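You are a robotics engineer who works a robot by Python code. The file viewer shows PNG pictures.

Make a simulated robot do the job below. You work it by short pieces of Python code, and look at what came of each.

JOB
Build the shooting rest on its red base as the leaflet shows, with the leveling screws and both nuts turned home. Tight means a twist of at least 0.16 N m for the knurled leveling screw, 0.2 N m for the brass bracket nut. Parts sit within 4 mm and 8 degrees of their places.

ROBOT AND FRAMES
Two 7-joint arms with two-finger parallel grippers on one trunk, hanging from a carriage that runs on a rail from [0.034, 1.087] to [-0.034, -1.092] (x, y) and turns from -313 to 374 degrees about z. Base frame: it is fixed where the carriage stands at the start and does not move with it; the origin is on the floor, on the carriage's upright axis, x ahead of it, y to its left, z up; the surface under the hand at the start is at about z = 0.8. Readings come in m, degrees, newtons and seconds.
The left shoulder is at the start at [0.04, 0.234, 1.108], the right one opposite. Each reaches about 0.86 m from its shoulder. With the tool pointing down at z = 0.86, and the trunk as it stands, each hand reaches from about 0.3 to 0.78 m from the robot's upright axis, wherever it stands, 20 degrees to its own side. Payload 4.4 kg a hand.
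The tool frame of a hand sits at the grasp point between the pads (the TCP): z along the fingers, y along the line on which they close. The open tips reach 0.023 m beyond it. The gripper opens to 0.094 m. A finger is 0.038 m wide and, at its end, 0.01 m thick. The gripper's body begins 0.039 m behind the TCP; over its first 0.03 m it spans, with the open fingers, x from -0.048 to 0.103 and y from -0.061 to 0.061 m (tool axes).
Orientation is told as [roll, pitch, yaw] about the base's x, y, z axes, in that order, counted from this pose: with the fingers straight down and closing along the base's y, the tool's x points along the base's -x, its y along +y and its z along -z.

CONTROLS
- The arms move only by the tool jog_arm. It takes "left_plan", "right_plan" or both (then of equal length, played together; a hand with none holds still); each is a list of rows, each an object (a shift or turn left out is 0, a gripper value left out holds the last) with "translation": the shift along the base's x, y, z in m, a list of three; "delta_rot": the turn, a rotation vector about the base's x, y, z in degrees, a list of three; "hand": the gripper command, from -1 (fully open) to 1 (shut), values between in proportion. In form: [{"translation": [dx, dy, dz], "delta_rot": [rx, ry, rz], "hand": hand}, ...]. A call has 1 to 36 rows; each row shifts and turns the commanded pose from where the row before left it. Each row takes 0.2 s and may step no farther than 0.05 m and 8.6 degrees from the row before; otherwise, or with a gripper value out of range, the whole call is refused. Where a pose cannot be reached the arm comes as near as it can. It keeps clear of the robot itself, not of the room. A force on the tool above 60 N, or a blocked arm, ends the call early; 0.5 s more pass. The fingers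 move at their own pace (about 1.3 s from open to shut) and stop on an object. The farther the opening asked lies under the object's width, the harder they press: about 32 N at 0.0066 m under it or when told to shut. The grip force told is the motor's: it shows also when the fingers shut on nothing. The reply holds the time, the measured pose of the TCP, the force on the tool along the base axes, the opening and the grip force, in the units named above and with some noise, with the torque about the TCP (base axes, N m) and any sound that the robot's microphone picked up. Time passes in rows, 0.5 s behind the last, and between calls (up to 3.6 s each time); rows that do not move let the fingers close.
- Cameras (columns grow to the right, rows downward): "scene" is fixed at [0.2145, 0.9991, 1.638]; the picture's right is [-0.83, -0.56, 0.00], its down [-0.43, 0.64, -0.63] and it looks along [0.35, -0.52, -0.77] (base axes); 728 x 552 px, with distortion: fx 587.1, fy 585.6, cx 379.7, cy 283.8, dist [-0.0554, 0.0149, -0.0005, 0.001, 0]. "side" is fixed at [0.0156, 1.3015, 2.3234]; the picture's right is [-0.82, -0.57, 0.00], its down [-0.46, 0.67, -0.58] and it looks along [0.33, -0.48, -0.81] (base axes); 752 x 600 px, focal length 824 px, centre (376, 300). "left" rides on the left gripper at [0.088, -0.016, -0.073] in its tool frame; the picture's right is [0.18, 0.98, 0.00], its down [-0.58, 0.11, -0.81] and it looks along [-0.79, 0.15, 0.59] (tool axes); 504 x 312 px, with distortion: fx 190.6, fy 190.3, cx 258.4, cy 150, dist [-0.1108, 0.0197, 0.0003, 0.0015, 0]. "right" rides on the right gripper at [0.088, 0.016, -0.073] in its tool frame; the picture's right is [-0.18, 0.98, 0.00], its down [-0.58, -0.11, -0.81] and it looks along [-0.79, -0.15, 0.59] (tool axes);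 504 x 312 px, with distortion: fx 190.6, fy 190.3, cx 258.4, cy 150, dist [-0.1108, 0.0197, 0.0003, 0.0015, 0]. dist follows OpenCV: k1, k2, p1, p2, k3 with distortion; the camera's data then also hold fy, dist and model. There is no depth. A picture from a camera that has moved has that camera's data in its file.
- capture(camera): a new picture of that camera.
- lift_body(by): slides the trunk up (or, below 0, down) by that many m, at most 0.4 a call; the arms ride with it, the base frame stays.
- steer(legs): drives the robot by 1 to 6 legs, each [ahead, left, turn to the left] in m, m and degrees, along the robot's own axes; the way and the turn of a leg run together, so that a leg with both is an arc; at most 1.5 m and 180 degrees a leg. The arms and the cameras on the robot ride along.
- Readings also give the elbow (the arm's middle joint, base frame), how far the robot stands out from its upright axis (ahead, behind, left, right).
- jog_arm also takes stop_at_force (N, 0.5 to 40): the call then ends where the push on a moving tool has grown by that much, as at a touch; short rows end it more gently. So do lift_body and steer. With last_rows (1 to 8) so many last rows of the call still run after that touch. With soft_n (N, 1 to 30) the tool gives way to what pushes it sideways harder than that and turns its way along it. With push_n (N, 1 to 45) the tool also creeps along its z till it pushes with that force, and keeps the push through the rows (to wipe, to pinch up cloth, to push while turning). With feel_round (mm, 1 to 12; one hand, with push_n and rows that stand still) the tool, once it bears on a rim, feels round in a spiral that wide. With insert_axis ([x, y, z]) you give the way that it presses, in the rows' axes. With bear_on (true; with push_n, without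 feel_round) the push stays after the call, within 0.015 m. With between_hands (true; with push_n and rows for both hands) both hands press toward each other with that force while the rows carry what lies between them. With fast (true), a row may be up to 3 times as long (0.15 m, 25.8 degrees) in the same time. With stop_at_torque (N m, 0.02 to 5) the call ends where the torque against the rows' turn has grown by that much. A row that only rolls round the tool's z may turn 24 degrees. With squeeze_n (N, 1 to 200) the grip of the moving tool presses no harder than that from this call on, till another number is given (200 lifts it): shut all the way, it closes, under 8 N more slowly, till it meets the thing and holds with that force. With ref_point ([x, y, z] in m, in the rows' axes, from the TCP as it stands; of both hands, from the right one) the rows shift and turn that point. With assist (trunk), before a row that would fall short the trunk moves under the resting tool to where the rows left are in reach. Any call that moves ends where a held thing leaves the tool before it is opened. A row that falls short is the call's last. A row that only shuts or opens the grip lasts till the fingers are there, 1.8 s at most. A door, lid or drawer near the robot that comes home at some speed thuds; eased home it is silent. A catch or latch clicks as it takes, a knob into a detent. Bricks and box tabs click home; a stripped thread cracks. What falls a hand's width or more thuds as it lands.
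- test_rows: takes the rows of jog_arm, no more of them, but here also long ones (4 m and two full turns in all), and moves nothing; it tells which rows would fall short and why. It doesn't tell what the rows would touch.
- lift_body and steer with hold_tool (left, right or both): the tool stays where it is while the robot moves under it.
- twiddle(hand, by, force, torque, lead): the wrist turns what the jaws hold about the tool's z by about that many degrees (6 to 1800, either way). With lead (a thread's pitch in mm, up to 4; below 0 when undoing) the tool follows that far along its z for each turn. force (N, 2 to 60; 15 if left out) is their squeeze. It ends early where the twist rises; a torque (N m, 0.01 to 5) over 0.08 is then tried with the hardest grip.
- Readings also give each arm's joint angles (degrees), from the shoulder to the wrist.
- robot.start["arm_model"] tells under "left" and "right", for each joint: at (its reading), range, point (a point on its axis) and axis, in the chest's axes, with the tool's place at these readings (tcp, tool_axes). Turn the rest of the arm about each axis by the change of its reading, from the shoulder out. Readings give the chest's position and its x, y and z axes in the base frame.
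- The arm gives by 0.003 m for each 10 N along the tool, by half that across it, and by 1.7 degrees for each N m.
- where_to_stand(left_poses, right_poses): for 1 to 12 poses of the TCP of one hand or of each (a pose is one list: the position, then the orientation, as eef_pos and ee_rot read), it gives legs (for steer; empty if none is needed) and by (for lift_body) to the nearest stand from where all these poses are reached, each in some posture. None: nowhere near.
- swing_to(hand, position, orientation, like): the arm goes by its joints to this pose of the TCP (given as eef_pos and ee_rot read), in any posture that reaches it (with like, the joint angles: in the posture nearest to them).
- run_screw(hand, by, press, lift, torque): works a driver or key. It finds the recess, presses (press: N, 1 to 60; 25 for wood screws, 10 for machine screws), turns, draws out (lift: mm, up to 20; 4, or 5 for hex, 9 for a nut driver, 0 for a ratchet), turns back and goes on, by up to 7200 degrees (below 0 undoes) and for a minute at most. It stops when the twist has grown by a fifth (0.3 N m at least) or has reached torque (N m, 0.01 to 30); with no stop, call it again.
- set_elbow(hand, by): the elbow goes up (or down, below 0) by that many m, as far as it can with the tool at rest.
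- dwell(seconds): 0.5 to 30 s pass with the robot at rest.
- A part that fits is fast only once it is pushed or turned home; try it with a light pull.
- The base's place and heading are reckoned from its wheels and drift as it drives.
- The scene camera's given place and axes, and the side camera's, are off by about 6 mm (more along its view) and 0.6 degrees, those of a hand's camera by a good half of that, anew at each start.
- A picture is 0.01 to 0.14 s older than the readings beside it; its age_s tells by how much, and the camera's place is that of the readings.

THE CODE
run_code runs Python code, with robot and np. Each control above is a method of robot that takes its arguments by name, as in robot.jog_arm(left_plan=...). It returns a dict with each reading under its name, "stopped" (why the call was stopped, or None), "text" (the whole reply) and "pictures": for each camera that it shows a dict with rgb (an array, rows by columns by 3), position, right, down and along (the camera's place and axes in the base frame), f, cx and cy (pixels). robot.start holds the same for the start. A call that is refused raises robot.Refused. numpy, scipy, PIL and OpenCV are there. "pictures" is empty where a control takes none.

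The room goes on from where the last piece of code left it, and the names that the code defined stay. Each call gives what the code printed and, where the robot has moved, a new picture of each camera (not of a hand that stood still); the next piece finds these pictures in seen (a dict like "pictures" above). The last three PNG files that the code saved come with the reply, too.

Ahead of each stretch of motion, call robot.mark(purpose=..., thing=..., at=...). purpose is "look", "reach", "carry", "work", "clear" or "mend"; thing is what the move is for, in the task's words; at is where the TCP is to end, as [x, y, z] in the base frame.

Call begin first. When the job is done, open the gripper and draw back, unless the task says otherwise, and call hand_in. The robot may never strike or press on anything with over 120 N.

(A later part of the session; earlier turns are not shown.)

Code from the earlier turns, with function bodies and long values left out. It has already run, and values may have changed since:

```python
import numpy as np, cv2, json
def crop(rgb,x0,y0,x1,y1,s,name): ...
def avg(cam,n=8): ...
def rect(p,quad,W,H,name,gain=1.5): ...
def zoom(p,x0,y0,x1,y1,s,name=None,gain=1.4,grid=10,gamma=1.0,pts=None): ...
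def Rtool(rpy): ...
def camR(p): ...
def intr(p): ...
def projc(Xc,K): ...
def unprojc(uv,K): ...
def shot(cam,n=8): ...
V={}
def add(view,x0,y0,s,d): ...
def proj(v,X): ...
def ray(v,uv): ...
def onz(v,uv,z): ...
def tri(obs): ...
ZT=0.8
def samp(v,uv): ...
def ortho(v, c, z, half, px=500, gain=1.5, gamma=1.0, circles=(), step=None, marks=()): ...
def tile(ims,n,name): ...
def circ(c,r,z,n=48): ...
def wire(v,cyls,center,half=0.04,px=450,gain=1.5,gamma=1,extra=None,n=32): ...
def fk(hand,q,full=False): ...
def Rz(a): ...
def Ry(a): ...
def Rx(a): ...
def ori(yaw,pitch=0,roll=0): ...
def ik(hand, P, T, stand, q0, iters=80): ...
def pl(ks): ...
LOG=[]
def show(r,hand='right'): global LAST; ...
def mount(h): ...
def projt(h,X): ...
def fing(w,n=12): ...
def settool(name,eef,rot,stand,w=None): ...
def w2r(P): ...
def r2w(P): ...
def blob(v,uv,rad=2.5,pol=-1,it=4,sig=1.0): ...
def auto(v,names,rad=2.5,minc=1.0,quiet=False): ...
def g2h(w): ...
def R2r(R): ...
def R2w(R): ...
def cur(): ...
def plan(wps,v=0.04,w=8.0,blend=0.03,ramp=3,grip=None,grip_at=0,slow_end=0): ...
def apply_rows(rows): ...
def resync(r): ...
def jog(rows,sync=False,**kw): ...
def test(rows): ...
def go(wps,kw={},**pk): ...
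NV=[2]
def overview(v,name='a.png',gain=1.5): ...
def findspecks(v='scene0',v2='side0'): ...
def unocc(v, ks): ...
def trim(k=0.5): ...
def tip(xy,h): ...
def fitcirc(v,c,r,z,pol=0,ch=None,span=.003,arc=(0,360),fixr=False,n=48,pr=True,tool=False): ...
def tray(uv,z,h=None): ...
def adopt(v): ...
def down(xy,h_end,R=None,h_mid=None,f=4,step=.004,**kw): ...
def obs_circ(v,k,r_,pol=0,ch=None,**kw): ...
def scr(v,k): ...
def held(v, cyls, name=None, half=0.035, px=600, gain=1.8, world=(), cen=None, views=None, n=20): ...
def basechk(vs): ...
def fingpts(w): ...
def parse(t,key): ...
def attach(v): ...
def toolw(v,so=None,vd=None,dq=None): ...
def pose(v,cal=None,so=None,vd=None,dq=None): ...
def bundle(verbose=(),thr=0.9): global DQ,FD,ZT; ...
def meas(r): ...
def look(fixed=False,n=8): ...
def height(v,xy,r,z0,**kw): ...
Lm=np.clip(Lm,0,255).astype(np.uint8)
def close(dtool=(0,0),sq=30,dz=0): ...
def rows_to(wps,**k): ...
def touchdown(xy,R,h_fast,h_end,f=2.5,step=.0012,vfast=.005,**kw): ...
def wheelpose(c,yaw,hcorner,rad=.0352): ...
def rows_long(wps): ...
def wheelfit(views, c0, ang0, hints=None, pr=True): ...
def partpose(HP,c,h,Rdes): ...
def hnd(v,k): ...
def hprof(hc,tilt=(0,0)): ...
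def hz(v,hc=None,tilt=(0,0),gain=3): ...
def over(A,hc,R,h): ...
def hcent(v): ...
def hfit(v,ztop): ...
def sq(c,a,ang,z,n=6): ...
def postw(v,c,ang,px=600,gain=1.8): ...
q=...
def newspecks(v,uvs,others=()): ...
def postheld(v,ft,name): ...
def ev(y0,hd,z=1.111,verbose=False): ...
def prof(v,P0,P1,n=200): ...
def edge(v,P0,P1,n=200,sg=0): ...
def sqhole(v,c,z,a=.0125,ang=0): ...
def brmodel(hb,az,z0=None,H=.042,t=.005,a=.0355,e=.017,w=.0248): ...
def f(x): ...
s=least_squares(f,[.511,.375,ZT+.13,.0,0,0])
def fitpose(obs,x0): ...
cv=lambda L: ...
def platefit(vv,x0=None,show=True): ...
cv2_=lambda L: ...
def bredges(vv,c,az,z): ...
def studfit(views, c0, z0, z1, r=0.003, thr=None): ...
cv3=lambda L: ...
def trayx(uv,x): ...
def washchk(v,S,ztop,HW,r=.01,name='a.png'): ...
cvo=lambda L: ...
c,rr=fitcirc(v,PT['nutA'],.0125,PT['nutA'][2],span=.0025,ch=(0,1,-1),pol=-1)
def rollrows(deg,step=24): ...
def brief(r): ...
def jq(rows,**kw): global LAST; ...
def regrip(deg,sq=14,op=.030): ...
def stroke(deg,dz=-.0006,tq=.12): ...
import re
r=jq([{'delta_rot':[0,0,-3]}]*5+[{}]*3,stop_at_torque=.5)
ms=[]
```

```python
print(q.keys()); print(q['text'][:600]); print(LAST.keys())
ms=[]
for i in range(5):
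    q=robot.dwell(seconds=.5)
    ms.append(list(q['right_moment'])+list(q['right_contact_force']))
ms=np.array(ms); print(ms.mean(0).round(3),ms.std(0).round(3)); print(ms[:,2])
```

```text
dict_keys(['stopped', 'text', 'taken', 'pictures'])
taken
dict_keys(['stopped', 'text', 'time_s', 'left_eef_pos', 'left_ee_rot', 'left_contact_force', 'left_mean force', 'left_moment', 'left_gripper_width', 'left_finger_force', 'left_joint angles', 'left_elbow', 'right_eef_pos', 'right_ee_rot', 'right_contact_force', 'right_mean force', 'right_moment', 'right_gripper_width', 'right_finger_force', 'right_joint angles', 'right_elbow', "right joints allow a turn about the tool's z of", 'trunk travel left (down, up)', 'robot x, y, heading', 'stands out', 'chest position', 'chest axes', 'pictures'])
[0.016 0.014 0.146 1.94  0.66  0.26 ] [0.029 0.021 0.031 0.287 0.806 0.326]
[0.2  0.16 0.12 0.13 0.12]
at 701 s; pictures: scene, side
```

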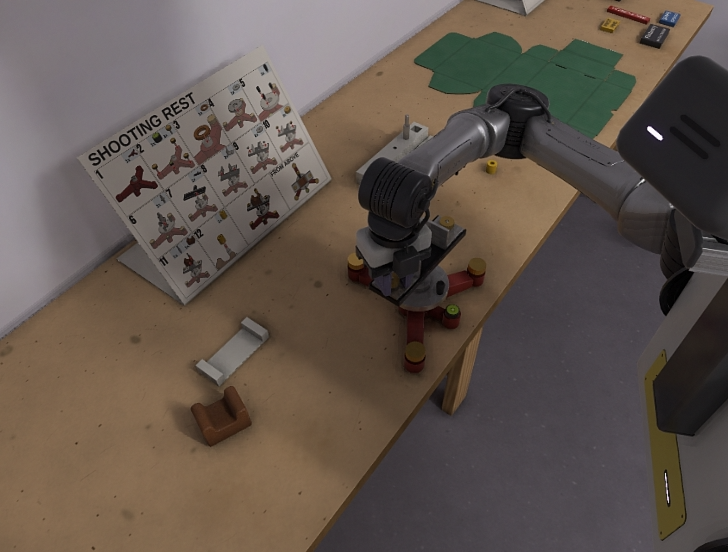

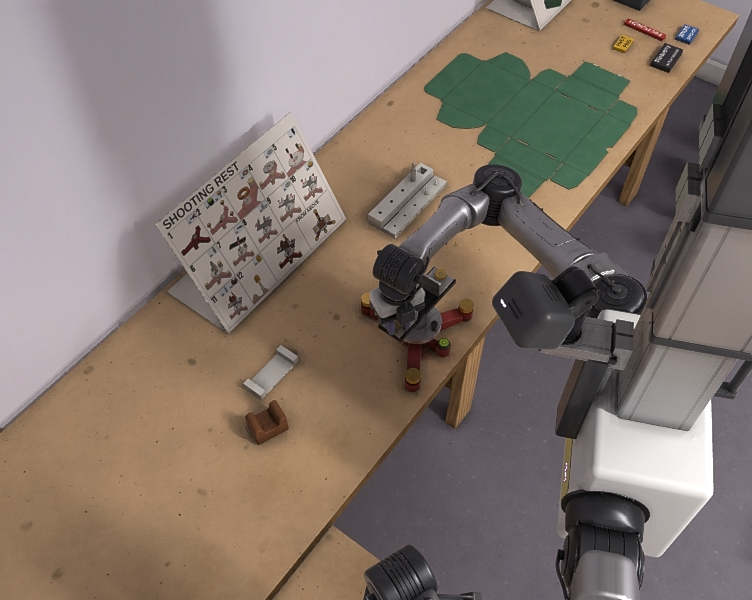

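```python
print(type(Lm), len(Lm) if hasattr(Lm,'__len__') else None)
try:
    for i,l in enumerate(Lm): print(i,np.shape(l))
except Exception as e: print(e)
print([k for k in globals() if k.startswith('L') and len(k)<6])
look(True)
print(NV)
a=zoom(V['scene%d'%NV[0]],175,370,275,460,8,None,1.6,10)
b=zoom(V['side%d'%NV[0]],225,385,305,457,10,None,1.4,10)
tile([a,b],2,'bag.png')
```

```text
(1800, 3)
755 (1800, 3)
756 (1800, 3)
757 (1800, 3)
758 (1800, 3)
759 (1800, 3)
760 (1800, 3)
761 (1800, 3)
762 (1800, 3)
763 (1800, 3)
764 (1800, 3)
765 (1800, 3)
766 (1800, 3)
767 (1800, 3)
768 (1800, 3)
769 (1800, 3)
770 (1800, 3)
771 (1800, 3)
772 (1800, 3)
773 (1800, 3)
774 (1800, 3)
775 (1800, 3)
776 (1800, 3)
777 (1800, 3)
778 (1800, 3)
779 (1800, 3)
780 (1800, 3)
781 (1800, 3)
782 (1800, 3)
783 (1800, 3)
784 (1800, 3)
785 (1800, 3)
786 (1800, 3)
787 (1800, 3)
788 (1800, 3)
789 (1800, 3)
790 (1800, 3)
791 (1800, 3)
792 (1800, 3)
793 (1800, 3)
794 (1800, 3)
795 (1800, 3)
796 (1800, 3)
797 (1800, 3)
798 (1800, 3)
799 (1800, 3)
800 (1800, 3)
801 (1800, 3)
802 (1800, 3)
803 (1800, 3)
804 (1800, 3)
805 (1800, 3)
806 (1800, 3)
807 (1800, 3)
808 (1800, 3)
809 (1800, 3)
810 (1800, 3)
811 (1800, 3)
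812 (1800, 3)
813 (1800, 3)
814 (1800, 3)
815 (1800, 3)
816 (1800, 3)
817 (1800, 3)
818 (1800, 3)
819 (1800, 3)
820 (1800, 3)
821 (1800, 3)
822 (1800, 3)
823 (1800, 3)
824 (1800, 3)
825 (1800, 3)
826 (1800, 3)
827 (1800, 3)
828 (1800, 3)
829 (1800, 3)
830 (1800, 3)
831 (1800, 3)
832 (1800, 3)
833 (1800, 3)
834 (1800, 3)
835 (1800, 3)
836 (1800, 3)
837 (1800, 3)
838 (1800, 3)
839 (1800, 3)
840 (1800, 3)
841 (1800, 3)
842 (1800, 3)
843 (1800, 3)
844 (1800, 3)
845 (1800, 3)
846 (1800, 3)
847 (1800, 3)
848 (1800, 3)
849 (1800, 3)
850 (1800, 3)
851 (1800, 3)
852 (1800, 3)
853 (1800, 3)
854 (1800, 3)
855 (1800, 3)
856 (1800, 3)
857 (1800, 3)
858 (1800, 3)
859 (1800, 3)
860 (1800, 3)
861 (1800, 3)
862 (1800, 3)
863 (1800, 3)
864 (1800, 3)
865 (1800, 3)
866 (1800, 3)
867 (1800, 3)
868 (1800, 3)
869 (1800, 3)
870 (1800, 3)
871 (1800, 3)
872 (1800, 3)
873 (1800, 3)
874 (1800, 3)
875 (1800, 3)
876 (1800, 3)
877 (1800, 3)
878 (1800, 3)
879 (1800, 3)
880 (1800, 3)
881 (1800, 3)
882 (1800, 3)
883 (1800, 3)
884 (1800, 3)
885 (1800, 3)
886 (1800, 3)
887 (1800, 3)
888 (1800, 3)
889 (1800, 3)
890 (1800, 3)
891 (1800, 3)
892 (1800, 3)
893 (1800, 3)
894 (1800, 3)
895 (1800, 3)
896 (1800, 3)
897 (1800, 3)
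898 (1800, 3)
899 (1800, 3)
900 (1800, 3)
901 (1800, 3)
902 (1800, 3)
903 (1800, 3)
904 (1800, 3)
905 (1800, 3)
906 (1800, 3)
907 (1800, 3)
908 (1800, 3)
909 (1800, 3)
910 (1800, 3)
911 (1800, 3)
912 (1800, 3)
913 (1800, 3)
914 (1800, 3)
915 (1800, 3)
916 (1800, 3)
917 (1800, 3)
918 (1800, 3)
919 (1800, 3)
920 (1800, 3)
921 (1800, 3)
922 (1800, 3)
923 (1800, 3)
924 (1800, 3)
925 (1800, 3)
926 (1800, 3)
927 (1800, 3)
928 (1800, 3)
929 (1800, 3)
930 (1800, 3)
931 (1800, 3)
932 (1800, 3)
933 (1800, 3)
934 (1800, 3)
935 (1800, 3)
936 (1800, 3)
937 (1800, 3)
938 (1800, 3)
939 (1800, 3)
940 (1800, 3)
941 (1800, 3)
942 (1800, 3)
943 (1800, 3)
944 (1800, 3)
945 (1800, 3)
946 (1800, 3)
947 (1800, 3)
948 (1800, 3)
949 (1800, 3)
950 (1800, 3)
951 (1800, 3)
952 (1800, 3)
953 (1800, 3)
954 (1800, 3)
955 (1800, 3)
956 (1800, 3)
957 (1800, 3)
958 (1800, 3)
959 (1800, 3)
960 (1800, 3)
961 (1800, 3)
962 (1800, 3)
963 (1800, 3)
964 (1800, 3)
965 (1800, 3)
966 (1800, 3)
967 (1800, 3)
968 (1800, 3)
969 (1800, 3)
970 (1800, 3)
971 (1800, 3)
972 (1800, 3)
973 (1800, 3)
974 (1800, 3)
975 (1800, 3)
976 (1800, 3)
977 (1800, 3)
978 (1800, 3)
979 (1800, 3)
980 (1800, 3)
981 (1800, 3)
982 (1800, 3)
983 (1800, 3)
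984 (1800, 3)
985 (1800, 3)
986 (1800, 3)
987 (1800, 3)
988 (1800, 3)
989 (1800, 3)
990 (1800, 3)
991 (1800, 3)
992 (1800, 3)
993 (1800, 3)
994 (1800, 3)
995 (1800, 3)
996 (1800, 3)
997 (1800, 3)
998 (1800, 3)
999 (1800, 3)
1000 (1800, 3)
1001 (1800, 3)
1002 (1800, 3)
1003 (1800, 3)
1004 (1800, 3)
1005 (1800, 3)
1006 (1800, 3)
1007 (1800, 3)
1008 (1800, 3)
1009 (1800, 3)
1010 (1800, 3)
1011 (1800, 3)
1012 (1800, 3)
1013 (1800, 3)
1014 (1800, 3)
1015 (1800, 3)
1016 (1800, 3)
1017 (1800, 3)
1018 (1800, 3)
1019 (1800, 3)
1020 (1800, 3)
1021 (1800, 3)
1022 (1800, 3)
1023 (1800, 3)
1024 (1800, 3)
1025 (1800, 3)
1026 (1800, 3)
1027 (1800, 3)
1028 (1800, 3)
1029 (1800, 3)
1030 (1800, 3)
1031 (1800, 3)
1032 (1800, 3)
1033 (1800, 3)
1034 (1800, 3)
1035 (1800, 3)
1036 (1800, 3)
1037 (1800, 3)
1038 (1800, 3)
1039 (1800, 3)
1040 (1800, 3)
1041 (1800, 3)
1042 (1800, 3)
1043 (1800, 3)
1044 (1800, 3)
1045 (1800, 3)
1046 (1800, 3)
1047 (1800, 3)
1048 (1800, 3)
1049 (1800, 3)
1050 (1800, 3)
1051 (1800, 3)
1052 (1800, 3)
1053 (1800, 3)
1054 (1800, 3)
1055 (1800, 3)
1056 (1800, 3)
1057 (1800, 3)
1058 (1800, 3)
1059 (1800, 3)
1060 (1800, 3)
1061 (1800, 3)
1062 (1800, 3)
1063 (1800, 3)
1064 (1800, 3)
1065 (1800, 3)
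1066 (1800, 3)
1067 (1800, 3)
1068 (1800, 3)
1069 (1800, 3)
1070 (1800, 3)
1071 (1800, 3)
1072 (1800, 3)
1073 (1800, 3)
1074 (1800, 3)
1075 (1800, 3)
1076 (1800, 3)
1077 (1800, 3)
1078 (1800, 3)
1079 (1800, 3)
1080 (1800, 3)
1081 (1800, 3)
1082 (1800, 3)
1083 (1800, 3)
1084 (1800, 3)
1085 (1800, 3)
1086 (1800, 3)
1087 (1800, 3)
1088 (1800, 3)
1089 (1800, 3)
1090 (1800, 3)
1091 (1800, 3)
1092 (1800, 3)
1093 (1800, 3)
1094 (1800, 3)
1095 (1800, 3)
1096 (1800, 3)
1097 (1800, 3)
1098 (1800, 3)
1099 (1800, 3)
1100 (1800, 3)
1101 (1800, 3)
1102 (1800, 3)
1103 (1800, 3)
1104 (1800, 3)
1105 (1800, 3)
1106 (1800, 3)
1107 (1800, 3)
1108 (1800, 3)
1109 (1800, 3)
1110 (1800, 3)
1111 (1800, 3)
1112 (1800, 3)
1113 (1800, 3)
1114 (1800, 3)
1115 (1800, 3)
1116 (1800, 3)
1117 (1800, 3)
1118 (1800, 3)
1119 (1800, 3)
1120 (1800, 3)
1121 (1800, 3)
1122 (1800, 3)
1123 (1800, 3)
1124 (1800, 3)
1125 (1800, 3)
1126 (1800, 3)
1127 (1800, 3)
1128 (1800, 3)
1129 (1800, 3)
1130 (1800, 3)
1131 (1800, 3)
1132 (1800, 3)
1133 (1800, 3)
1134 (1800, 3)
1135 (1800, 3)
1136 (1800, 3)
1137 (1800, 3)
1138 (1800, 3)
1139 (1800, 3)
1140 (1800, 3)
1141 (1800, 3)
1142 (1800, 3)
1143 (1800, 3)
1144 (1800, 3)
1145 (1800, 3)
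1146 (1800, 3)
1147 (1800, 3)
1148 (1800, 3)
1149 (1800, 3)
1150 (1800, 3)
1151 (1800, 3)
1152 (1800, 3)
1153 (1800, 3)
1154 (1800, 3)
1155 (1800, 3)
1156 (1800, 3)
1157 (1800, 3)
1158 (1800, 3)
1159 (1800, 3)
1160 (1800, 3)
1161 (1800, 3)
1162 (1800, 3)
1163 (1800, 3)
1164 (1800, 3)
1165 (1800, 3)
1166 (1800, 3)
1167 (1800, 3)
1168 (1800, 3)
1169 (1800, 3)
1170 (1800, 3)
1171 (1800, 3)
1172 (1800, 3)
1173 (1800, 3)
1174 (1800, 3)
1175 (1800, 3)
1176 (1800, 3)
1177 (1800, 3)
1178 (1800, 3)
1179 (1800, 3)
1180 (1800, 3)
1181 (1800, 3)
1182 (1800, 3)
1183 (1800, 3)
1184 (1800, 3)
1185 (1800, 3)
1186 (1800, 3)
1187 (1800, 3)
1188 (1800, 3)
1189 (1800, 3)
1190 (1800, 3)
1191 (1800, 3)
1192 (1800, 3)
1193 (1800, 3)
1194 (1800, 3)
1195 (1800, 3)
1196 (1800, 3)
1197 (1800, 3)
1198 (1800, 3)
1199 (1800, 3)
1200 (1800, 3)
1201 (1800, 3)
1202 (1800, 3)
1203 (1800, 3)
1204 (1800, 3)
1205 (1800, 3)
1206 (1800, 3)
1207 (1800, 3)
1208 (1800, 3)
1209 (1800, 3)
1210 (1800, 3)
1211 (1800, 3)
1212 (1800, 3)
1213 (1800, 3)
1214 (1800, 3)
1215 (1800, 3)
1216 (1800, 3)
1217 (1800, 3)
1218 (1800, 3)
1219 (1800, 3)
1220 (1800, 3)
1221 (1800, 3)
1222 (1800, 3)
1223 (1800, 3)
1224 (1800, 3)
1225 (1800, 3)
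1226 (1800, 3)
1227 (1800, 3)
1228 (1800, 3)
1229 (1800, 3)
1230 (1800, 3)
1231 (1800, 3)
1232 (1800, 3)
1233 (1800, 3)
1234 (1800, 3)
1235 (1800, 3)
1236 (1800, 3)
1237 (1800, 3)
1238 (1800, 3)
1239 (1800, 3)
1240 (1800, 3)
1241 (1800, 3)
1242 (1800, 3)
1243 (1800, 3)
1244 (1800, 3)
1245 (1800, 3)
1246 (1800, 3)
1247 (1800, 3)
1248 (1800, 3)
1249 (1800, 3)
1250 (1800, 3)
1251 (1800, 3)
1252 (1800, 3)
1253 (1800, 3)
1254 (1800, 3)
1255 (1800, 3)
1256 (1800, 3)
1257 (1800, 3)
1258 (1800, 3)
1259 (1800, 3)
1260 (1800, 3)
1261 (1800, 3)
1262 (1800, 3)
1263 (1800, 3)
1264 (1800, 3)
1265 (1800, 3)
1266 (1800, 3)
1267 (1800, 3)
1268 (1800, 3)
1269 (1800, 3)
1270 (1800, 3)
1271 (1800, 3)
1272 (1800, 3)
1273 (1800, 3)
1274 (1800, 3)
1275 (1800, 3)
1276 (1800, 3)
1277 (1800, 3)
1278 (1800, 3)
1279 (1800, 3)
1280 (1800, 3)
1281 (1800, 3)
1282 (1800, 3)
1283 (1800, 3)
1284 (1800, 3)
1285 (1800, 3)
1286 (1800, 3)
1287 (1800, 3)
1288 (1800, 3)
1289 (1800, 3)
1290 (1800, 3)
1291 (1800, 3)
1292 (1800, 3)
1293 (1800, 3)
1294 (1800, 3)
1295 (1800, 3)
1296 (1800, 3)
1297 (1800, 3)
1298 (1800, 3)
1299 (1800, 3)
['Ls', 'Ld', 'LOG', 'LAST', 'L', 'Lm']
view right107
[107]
at 701 s; pictures: bag.png
```

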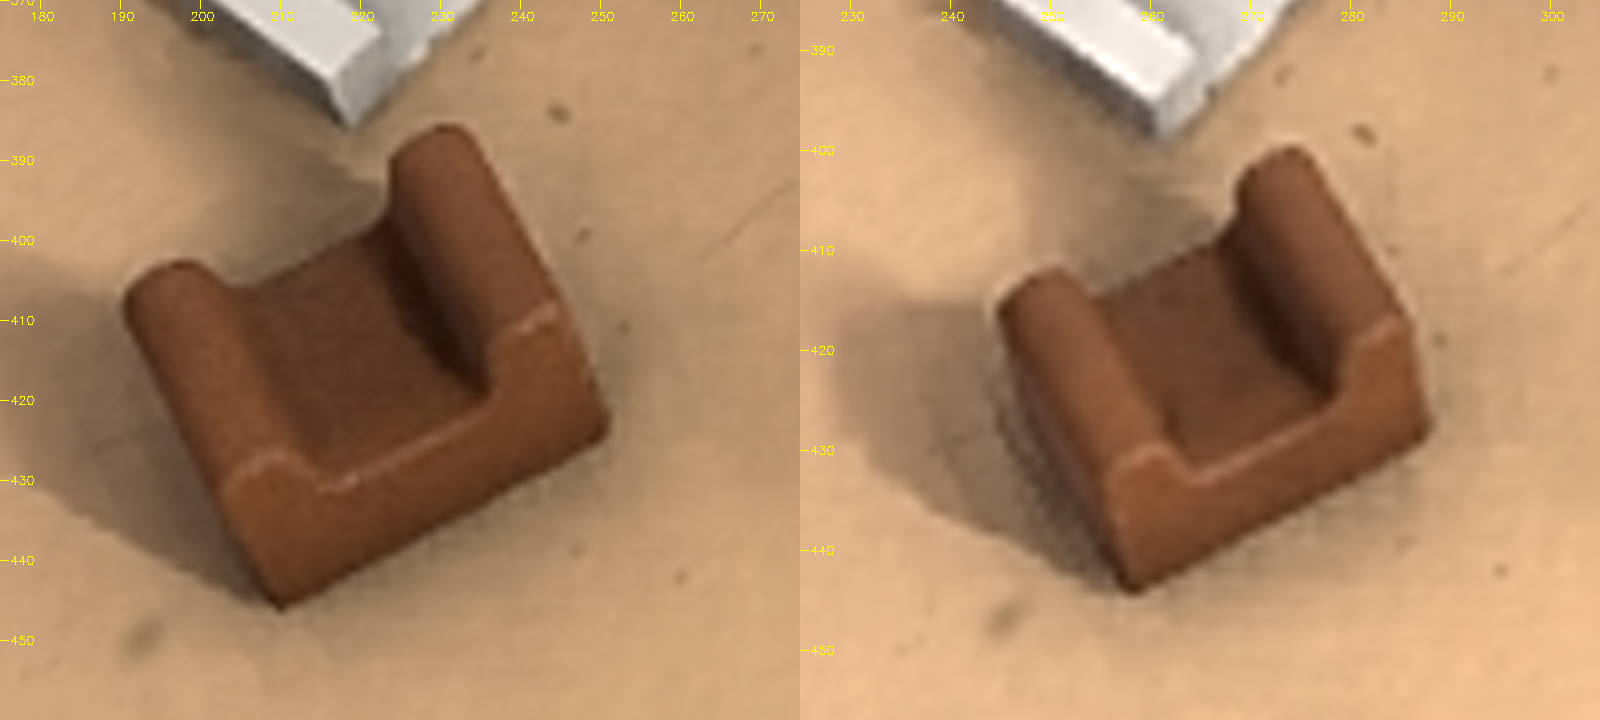

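```python
from PIL import Image
A=np.clip(Lm,0,255).astype(np.uint8) if Lm.max()>2 else (np.clip(Lm,0,1)*255).astype(np.uint8)
Image.fromarray(A).save('leaf.png')
```

```text
at 701 s; pictures: leaf.png
```

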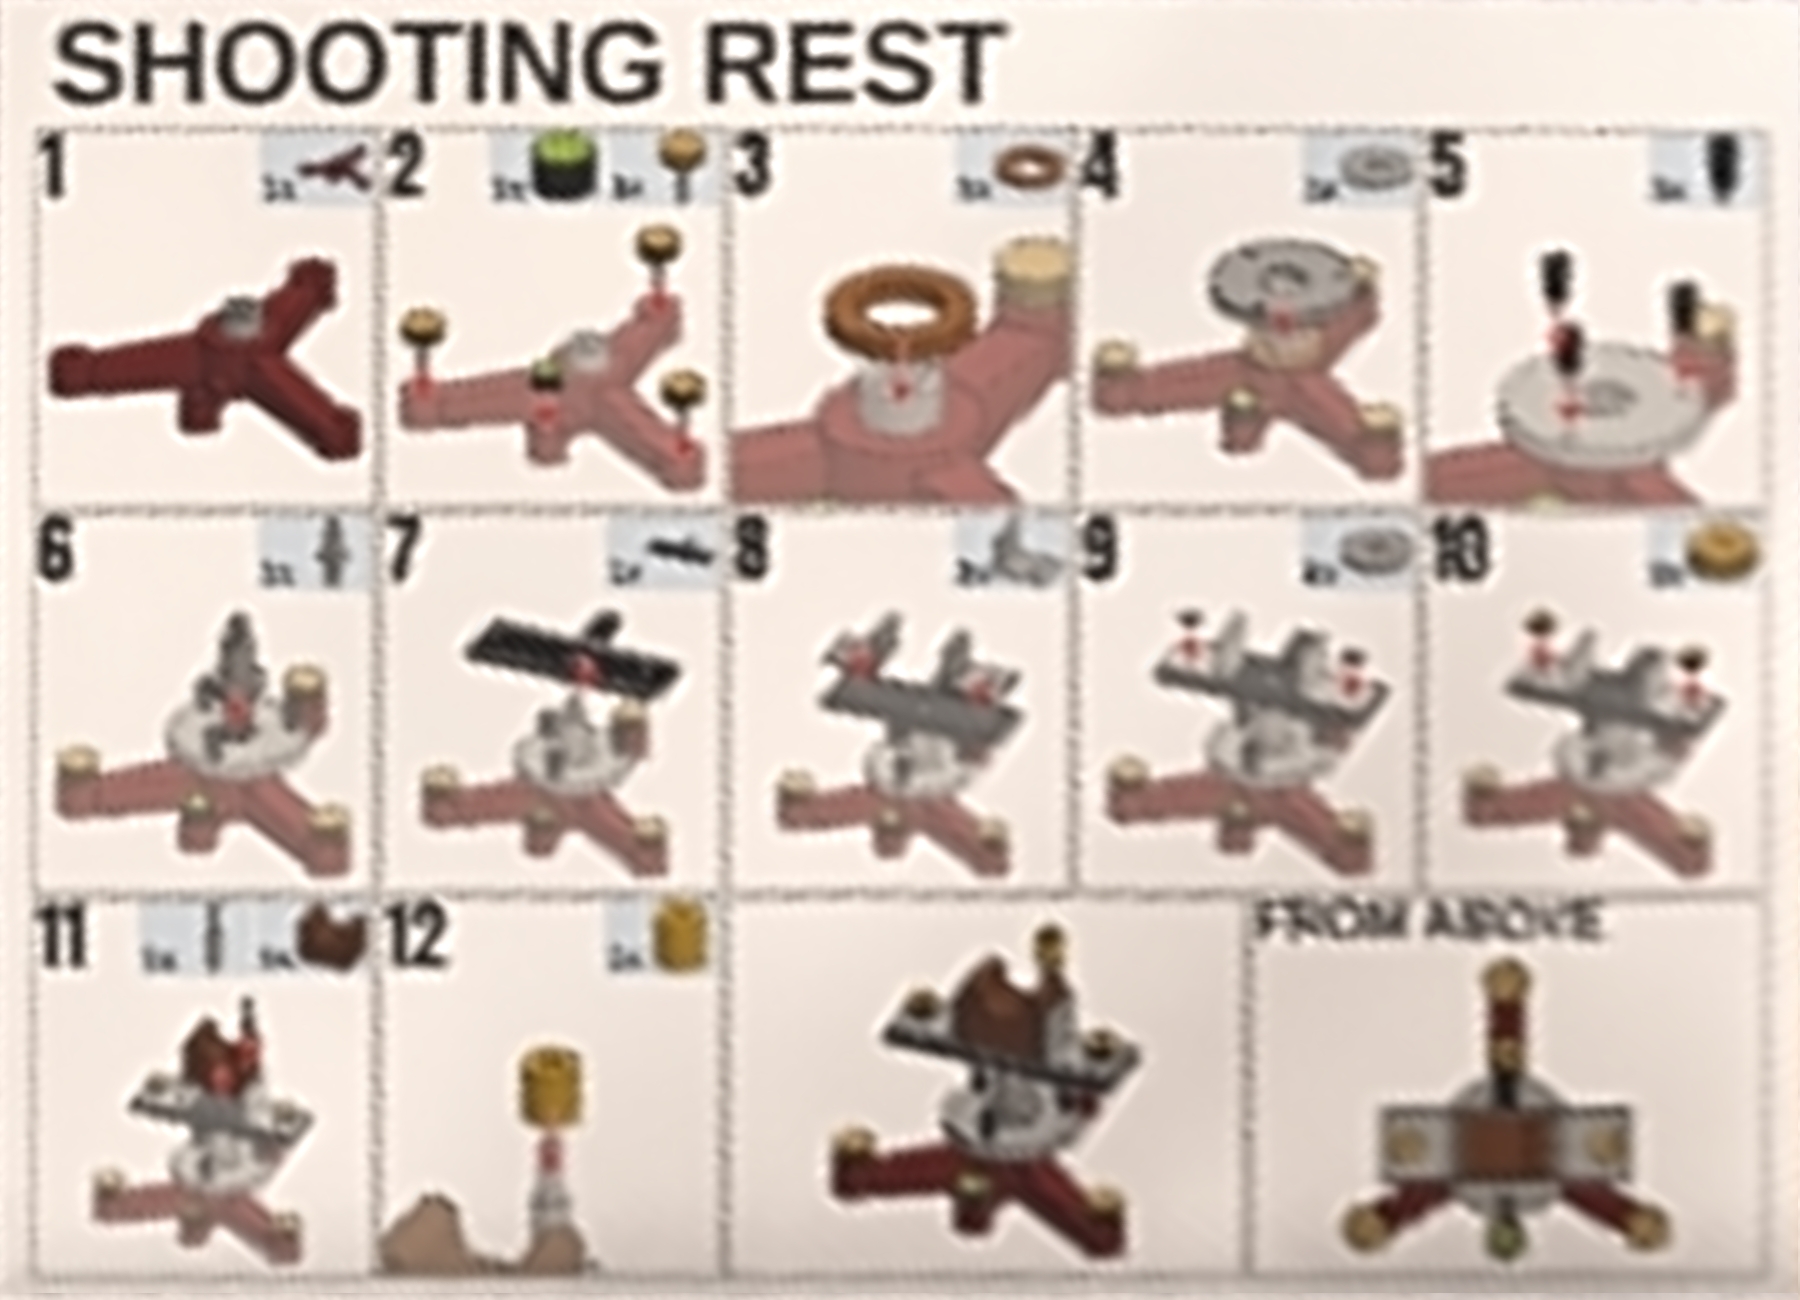

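```python
import cv2
from scipy.optimize import least_squares, minimize
print([k for k in V['scene107'].keys()])
def bagparts(p):
    # p: x,y,azimuth of long axis, L,W,hs(saddle),H(top),re ; local a (long), b (width)
    x,y,az,L_,W_,hs,Ht,re=p[:8]; z0=p[8] if len(p)>8 else ZT
    a=np.array([np.cos(np.radians(az)),np.sin(np.radians(az)),0]); b=np.array([-a[1],a[0],0]); c=np.array([x,y,z0]); k=np.array([0,0,1.])
    parts=[np.array([c+a*i*L_/2+b*j*W_/2+k*h for i in(-1,1) for j in(-1,1) for h in(0,hs)])]
    for s in(-1,1):
        pr=[(s*(L_/2-re)+re*np.cos(t),Ht-re+re*np.sin(t)) for t in np.linspace(0,np.pi,13)]+[(s*L_/2,0),(s*(L_/2-2*re),0)]
        parts.append(np.array([c+a*u+k*h+b*j*W_/2 for (u,h) in pr for j in(-1,1)]))
    return parts
def bagwire(p):
    x,y,az,L_,W_,hs,Ht,re=p[:8]; z0=p[8] if len(p)>8 else ZT
    a=np.array([np.cos(np.radians(az)),np.sin(np.radians(az)),0]); b=np.array([-a[1],a[0],0]); c=np.array([x,y,z0]); k=np.array([0,0,1.])
    pr=[(u,0) for u in np.linspace(-L_/2,L_/2,15)]+[(u,hs) for u in np.linspace(-L_/2+2*re,L_/2-2*re,9)]
    for s in(-1,1):
        pr+=[(s*(L_/2-re)+re*np.cos(t),Ht-re+re*np.sin(t)) for t in np.linspace(0,np.pi,9)]+[(s*L_/2,h) for h in np.linspace(0,Ht-re,7)]+[(s*(L_/2-2*re),h) for h in np.linspace(hs,Ht-re,4)]
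    return np.array([c+a*u+k*h+b*j*W_/2 for (u,h) in pr for j in(-1,1)])
def sil(v,parts,box,S=8):
    x0,y0,x1,y1=box; m=np.zeros(((y1-y0)*S,(x1-x0)*S),np.uint8)
    for P_ in parts:
        u=(proj(v,P_)-[x0,y0]+.5)*S-.5
        hull=cv2.convexHull((u*16).astype(np.int32)); cv2.fillConvexPoly(m,hull,255,cv2.LINE_8,4)
    m=cv2.resize(m.astype(np.float32)/255,(x1-x0,y1-y0),interpolation=cv2.INTER_AREA)
    return cv2.GaussianBlur(m,(0,0),.7)
def img(v):
    q=V[v]
    for k in('img','rgb','im'):
        if k in q: return np.asarray(q[k],float)
boxes={'scene107':(185,384,258,452),'side107':(238,398,293,450)}
al={}
for v,b in boxes.items():
    I=img(v)[b[1]:b[3],b[0]:b[2]]
    f=(I[...,1]-0.55*I[...,0]); 
    bg=cv2.blur(np.where(I[...,1]/I[...,0]>.72,f,0),(7,7))/(cv2.blur((I[...,1]/I[...,0]>.72).astype(float),(7,7))+1e-6)
    al[v]=np.where(bg>1,np.clip(1-(f-1)/np.maximum(bg-1,1),0,1),1)
    al[v]=np.where(I[...,1]/I[...,0]<.62,1,al[v]); al[v]=np.where(I[...,1]/I[...,0]>.76,0,al[v])
def res(p): return np.concatenate([(sil(v,bagparts(p),b)-al[v]).ravel() for v,b in boxes.items()])
p0=np.array([.635,.79,66,.07,.048,.025,.045,.008])
s=least_squares(res,p0,diff_step=None,x_scale=[1e-3,1e-3,1,1e-3,1e-3,1e-3,1e-3,1e-3],jac=lambda p:np.array([(res(p+d)-res(p-d))/(2*d.sum()) for d in np.diag([3e-4,3e-4,.5,5e-4,5e-4,5e-4,5e-4,3e-4])]).T)
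BG=s.x; print(BG.round(4),s.cost)
c=np.r_[BG[:2],ZT+.02]
tile([wire(v,[],c,.055,700,1.5,1,bagwire(BG)) for v in boxes],2,'bag.png')
```

```text
['cam', 'f32', 'K', 'C', 'R', 'psd', 'raw']
Traceback (most recent call last):
  File "code187", line 34, in <module>
    I=img(v)[b[1]:b[3],b[0]:b[2]]
      ~~~~~~^^^^^^^^^^^^^^^^^^^^^
TypeError: 'NoneType' object is not subscriptable
at 701 s; pictures: none, as the robot has not moved
```

```python
def img(v): return np.asarray(V[v]['f32'],float)
al={}
for v,b in boxes.items():
    I=img(v)[b[1]:b[3],b[0]:b[2]]
    f=(I[...,1]-0.55*I[...,0]); 
    bg=cv2.blur(np.where(I[...,1]/I[...,0]>.72,f,0),(7,7))/(cv2.blur((I[...,1]/I[...,0]>.72).astype(float),(7,7))+1e-6)
    al[v]=np.where(bg>1,np.clip(1-(f-1)/np.maximum(bg-1,1),0,1),1)
    al[v]=np.where(I[...,1]/I[...,0]<.62,1,al[v]); al[v]=np.where(I[...,1]/I[...,0]>.76,0,al[v])
def res(p): return np.concatenate([(sil(v,bagparts(p),b)-al[v]).ravel() for v,b in boxes.items()])
p0=np.array([.635,.79,66,.07,.048,.025,.045,.008])
s=least_squares(res,p0,x_scale=[1e-3,1e-3,1,1e-3,1e-3,1e-3,1e-3,1e-3],jac=lambda p:np.array([(res(p+d)-res(p-d))/(2*d.sum()) for d in np.diag([3e-4,3e-4,.5,5e-4,5e-4,5e-4,5e-4,3e-4])]).T)
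BG=s.x; print(BG.round(4),s.cost)
c=np.r_[BG[:2],ZT+.02]
tile([wire(v,[],c,.06,700,1.5,1,bagwire(BG)) for v in boxes],2,'bag.png')
```

```text
[6.3100e-01 7.9430e-01 6.6343e+01 6.9700e-02 4.4200e-02 3.6200e-02
 5.7500e-02 8.7000e-03] 31.593253756228073
at 701 s; pictures: bag.png
```

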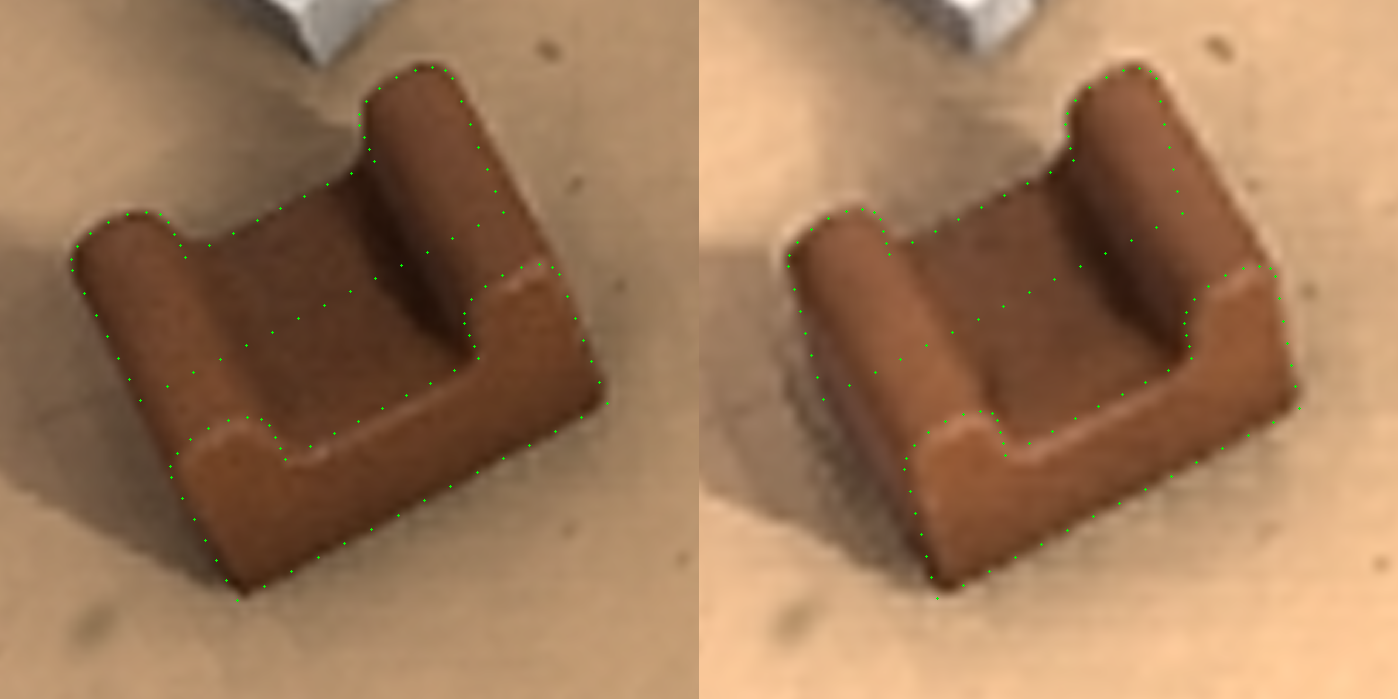

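```python
P,T=cur(); Pm,Tm=meas(LAST); Pm=r2w(Pm); print(P,Pm)
dr=w2r(np.r_[.5091,.5112,Pm[2]])-w2r(Pm); print(dr)
robot.mark(purpose='clear',thing='brass bracket nut',at=list(w2r(tip((.5091,.511),.2))))
r=jq([{'translation':[dr[0],dr[1],0],'delta_rot':[0,0,.5]},{},{},{'hand':g2h(.030)}])
P,T=cur()
YB=66.3-180; cb=BG[:2]+[0.0005,-0.0003]
robot.mark(purpose='reach',thing='brown bag',at=list(w2r(tip(cb,.012))))
rows=plan([(tip(P[:2],.205),T),(tip(cb+[-.02,-.06],.19),ori(YB-10)),(tip(cb,.11),ori(YB)),(tip(cb,.04),ori(YB))],v=.045,w=8.4,blend=[.022,.05,.03],grip=.068,grip_at=.4,slow_end=1)
print(len(rows)); test(rows)
r=jog(rows)
v=look(True)
```

```text
[0.51128936 0.51187962 0.96387275] [0.51158808 0.51218042 0.96417192]
[-0.0024888  -0.00097859  0.        ]
t 702.7 [0.5085 0.5126] h 141.9 F [0.5, -0.5, 0.0] M [0.02, -0.03, 0.03] w 0.0305 0.1 J7 120.3 el 1.058  
19
test: 19 every row is in reach
time_s: 707.0 | eef_pos: [0.6318, 0.7935, 0.8616] | ee_rot: [-0.2, 0.0, -113.3] | contact_force: [-0.6, 0.9, -0.3] | moment: [0.0, -0.03, 0.04] | gripper_width: 0.0684 | finger_force: 0.0 | joint angles: [82.2, 3.5, -88.0, 49.3, -96.7, 85.9, 2.0] | right joints allow a turn about the tool's z of: [170.0, -170.0] | robot x, y, heading: [0.0159, 0.5497, 23.0] | chest position: [0.0167, 0.5512, 1.1002]
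   meas-cmd mm [ 0.1 -0.6 -1. ] deg [0.08 0.18 0.39] world [0.6316 0.7934 0.8611] tip h 39.0
view right108
at 707 s; pictures: scene, right, side
```

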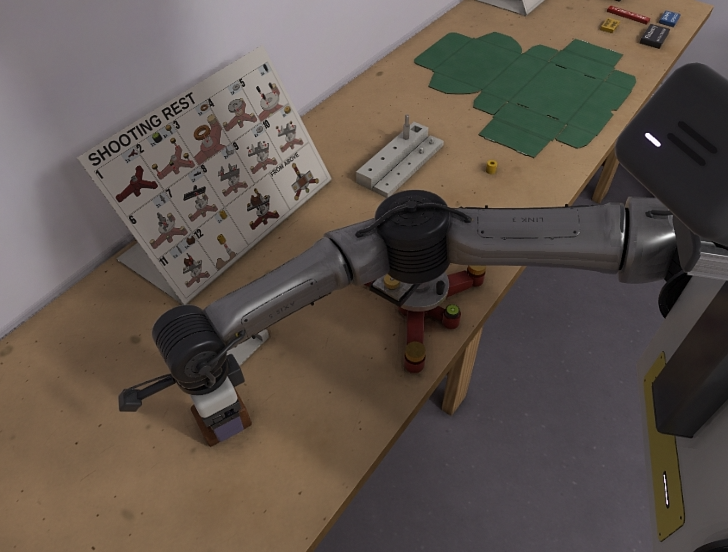

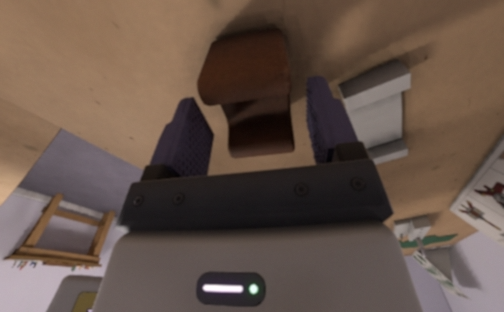

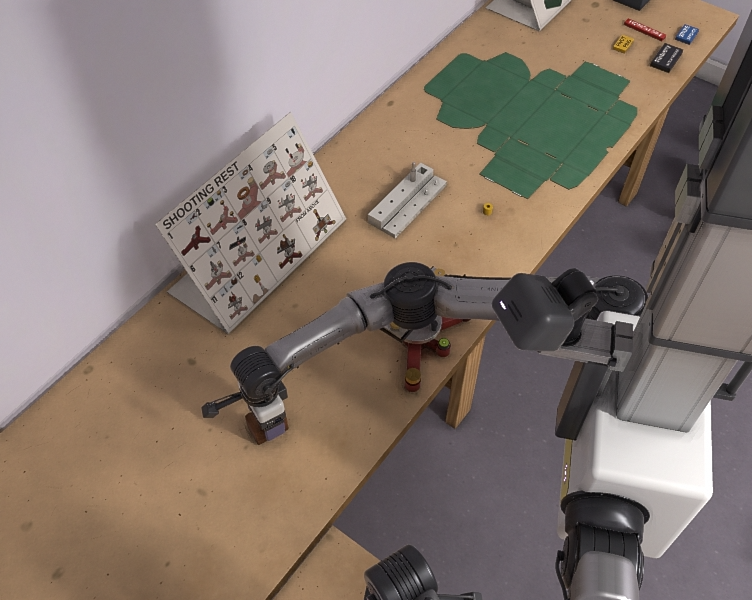

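```python
print(LAST['right_elbow'] if False else re.findall(r'right_elbow[^\n]*',LOG[-1]))
v='right108'
c=np.r_[BG[:2],ZT+.025]
BG2=BG.copy(); BG2[4]=.045; BG2[5]=.034; BG2[6]=.056
tile([wire(v,[],c,.06,900,2.2,.8,bagwire(BG2))],1,'bag.png')
```

```text
['right_elbow: [0.4844, 0.5018, 1.0513]']
at 707 s; pictures: bag.png
```

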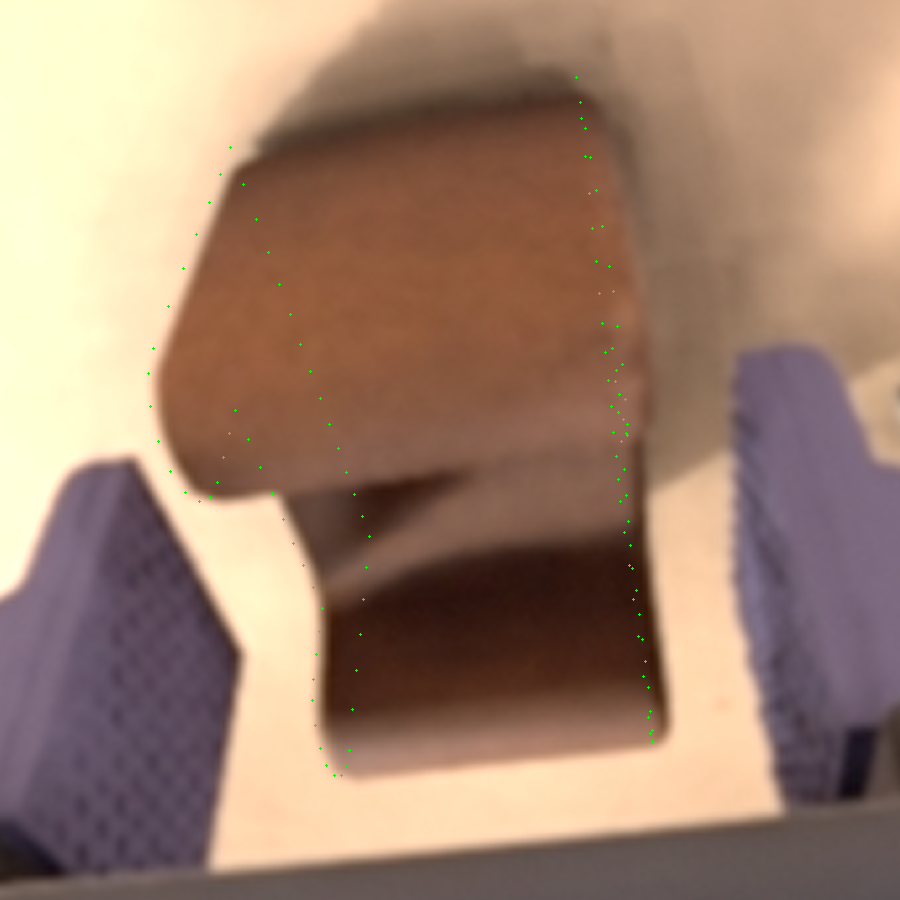

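```python
def bagparts(p):
    x,y,az,L_,W_,hs,Ht,re_=p[:8]; z0=p[8] if len(p)>8 else ZT
    a=np.array([np.cos(np.radians(az)),np.sin(np.radians(az)),0]); b=np.array([-a[1],a[0],0]); c=np.array([x,y,z0]); k=np.array([0,0,1.]); ch=.003
    parts=[np.array([c+a*i*u+b*j*W_/2+k*h for i in(-1,1) for j in(-1,1) for (u,h) in((L_/2-ch,0),(L_/2,ch),(L_/2,hs))])]
    for s in(-1,1):
        pr=[(s*(L_/2-re_)+re_*np.cos(t),Ht-re_+re_*np.sin(t)) for t in np.linspace(0,np.pi,13)]+[(s*L_/2,ch),(s*(L_/2-2*re_),ch)]
        parts.append(np.array([c+a*u+k*h+b*j*W_/2 for (u,h) in pr for j in(-1,1)]))
    return parts
boxes={'scene107':(185,384,258,452),'side107':(238,398,293,450),'right108':(193,20,300,163)}
v='right108'; b=boxes[v]; I=img(v)[b[1]:b[3],b[0]:b[2]]
gr=I[...,1]/I[...,0]; br=I[...,2]/I[...,0]
print(gr[[5,30,60,70,95,115,130],60].round(2), I[[5,30,60,70,95,115,130],60].round(0), gr[100,10].round(2),gr[40,102].round(2))
# edge points picked from the zoomed hand view
C_,R_=pose(v); u0=proj(v,c); hp=.06*V[v]['K'][0]/((c-C_)@R_)[2]
z2u=lambda q:np.array(u0)-hp+(np.array(q,float)+.5)/(900/2/hp)-.5
E=z2u([(232,182),(200,268),(160,372),(165,430),(190,485),(250,497),(300,525),(325,620),(323,720),(345,772),(450,765),(560,754),(650,744),(668,710),(660,620),(647,500),(648,380),(635,280),(615,160),(600,108),(540,100),(400,125),(280,155)])
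def sdist(v,parts,E):
    D=[]
    for P_ in parts:
        h=cv2.convexHull(proj(v,P_).astype(np.float32)); D.append([cv2.pointPolygonTest(h,(float(e[0]),float(e[1])),True) for e in E])
    return np.max(D,0)
def res2(p): return np.concatenate([(sil(vv,bagparts(p),boxes[vv])-al[vv]).ravel()*.5 for vv in('scene107','side107')]+[sdist('right108',bagparts(p),E)*1.0])
jac=lambda f,D:(lambda p:np.array([(f(p+d)-f(p-d))/(2*d.sum()) for d in np.diag(D)]).T)
s=least_squares(res2,BG2,x_scale=[1e-3,1e-3,1,1e-3,1e-3,1e-3,1e-3,1e-3],jac=jac(res2,[3e-4,3e-4,.5,5e-4,5e-4,5e-4,5e-4,3e-4]))
BG3=s.x; np.set_printoptions(suppress=True); print(BG3.round(4),s.cost,s.fun[-len(E):].round(1))
P,T=toolw(v); print(P,((np.r_[BG3[:2],ZT]-P)@T*1e3).round(1))
tile([wire(v,[],c,.06,600,2.2,.8,bagwire(BG3)),wire('scene107',[],c,.06,600,1.5,1,bagwire(BG3))],2,'bag.png')
robot.mark(purpose='reach',thing='brown bag',at=list(w2r(tip(BG3[:2],.012))))
r=robot.set_elbow(hand='right',by=.06); LOG.append(r['text']); print(r['right_elbow'],r['right_eef_pos'],r['right_ee_rot'],r['right_joint angles'],r['stopped'])
```

```text
[0.74 0.55 0.58 0.63 0.65 0.42 0.69] [[49. 36. 28.]
 [53. 29. 19.]
 [52. 30. 19.]
 [52. 33. 24.]
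 [36. 23. 18.]
 [20.  8.  5.]
 [60. 42. 34.]] 0.71 0.73
[ 0.6322  0.7934 66.3478  0.0695  0.0464  0.0318  0.0555  0.0087] 11.57107331922644 [ 0.8  0.9 -0.2 -0.3  0.  -0.2  0.1 -0.7  0.1  0.6 -0.2 -0.4 -0.3  0.1
 -0.5 -0.7  0.   0.3 -0.5  0.3 -0.1 -0.7  0.5]
[0.63135391 0.79272303 0.86046856] [ 1.   0.7 61.4]
[0.481, 0.5125, 1.1015] [0.6315, 0.7935, 0.8609] [-0.3, -0.1, -113.3] [91.3, 1.5, -112.9, 48.8, -73.2, 73.9, 0.8] None
at 709 s; pictures: scene, side, bag.png
```

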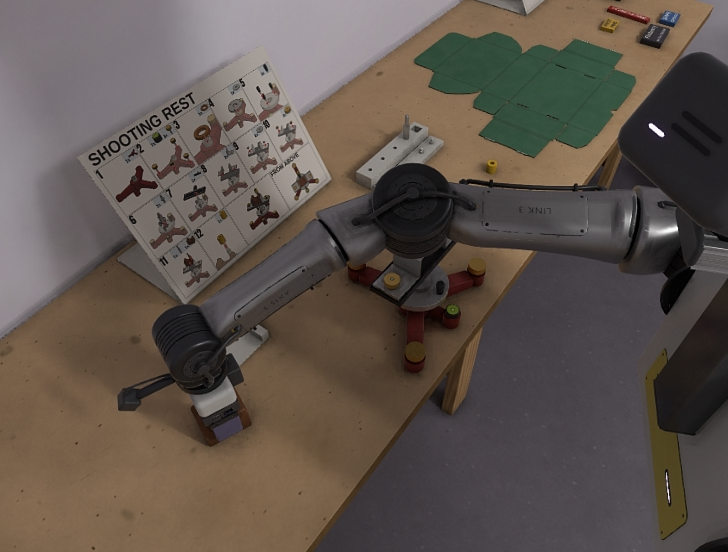

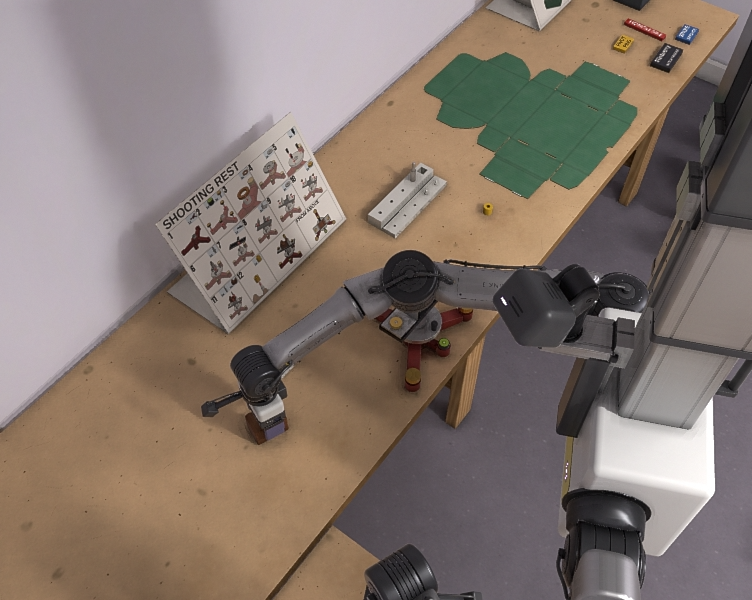

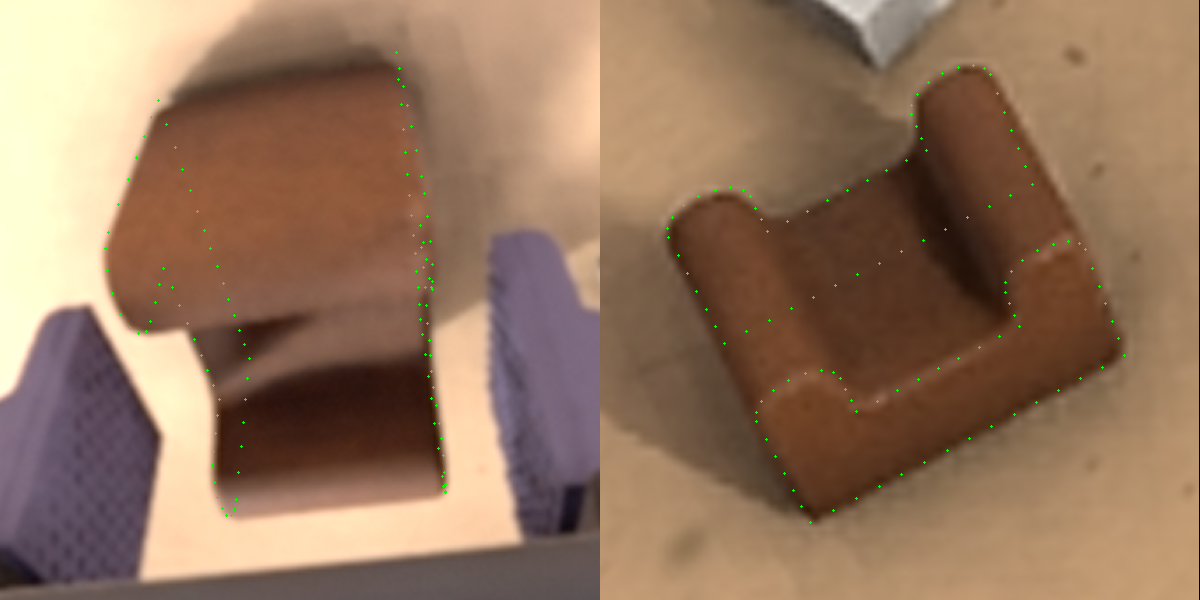

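```python
adopt('right108')
rows=plan([(tip(BG3[:2],.012),ori(66.35-180))],v=.012,ramp=2,grip=.058)
r=jog(rows,stop_at_force=5); print(re.findall(r'right_elbow[^\n]*',r['text']))
if not r['stopped']:
    r=close(sq=30)
    v=look(True)
```

```text
time_s: 710.1 | eef_pos: [0.6319, 0.7952, 0.835] | ee_rot: [0.1, 0.0, -113.8] | contact_force: [-0.4, -0.3, -0.2] | moment: [-0.03, -0.02, -0.01] | gripper_width: 0.0584 | finger_force: 0.0 | joint angles: [88.3, 0.1, -113.6, 45.6, -74.3, 72.1, 0.0] | right joints allow a turn about the tool's z of: [180.0, -170.0] | robot x, y, heading: [0.0159, 0.5497, 23.0] | chest position: [0.016, 0.5496, 1.1122]
   meas-cmd mm [-0.4  1.6  0.5] deg [-0.04 -0.11 -0.17] world [0.6318 0.795  0.8346] tip h 12.5
['right_elbow: [0.4806, 0.5212, 1.0885]']
time_s: 711.4 | eef_pos: [0.6319, 0.7955, 0.8351] | ee_rot: [0.0, 0.1, -113.8] | contact_force: [-0.1, -0.2, -0.5] | mean force: [-0.12, -0.02, -0.08] | moment: [0.0, -0.01, -0.02] | gripper_width: 0.0488 | finger_force: 31.8 | joint angles: [88.3, 0.1, -113.6, 45.5, -74.3, 72.1, -0.1] | right joints allow a turn about the tool's z of: [180.0, -170.0] | robot x, y, heading: [0.0159, 0.5497, 23.0] | chest position: [0.016, 0.5496, 1.1122]
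   meas-cmd mm [-0.4  1.9  0.6] deg [ 0.1  -0.06 -0.17] world [0.6318 0.7953 0.8347] tip h 12.6
view right109
at 711 s; pictures: scene, right, side
```

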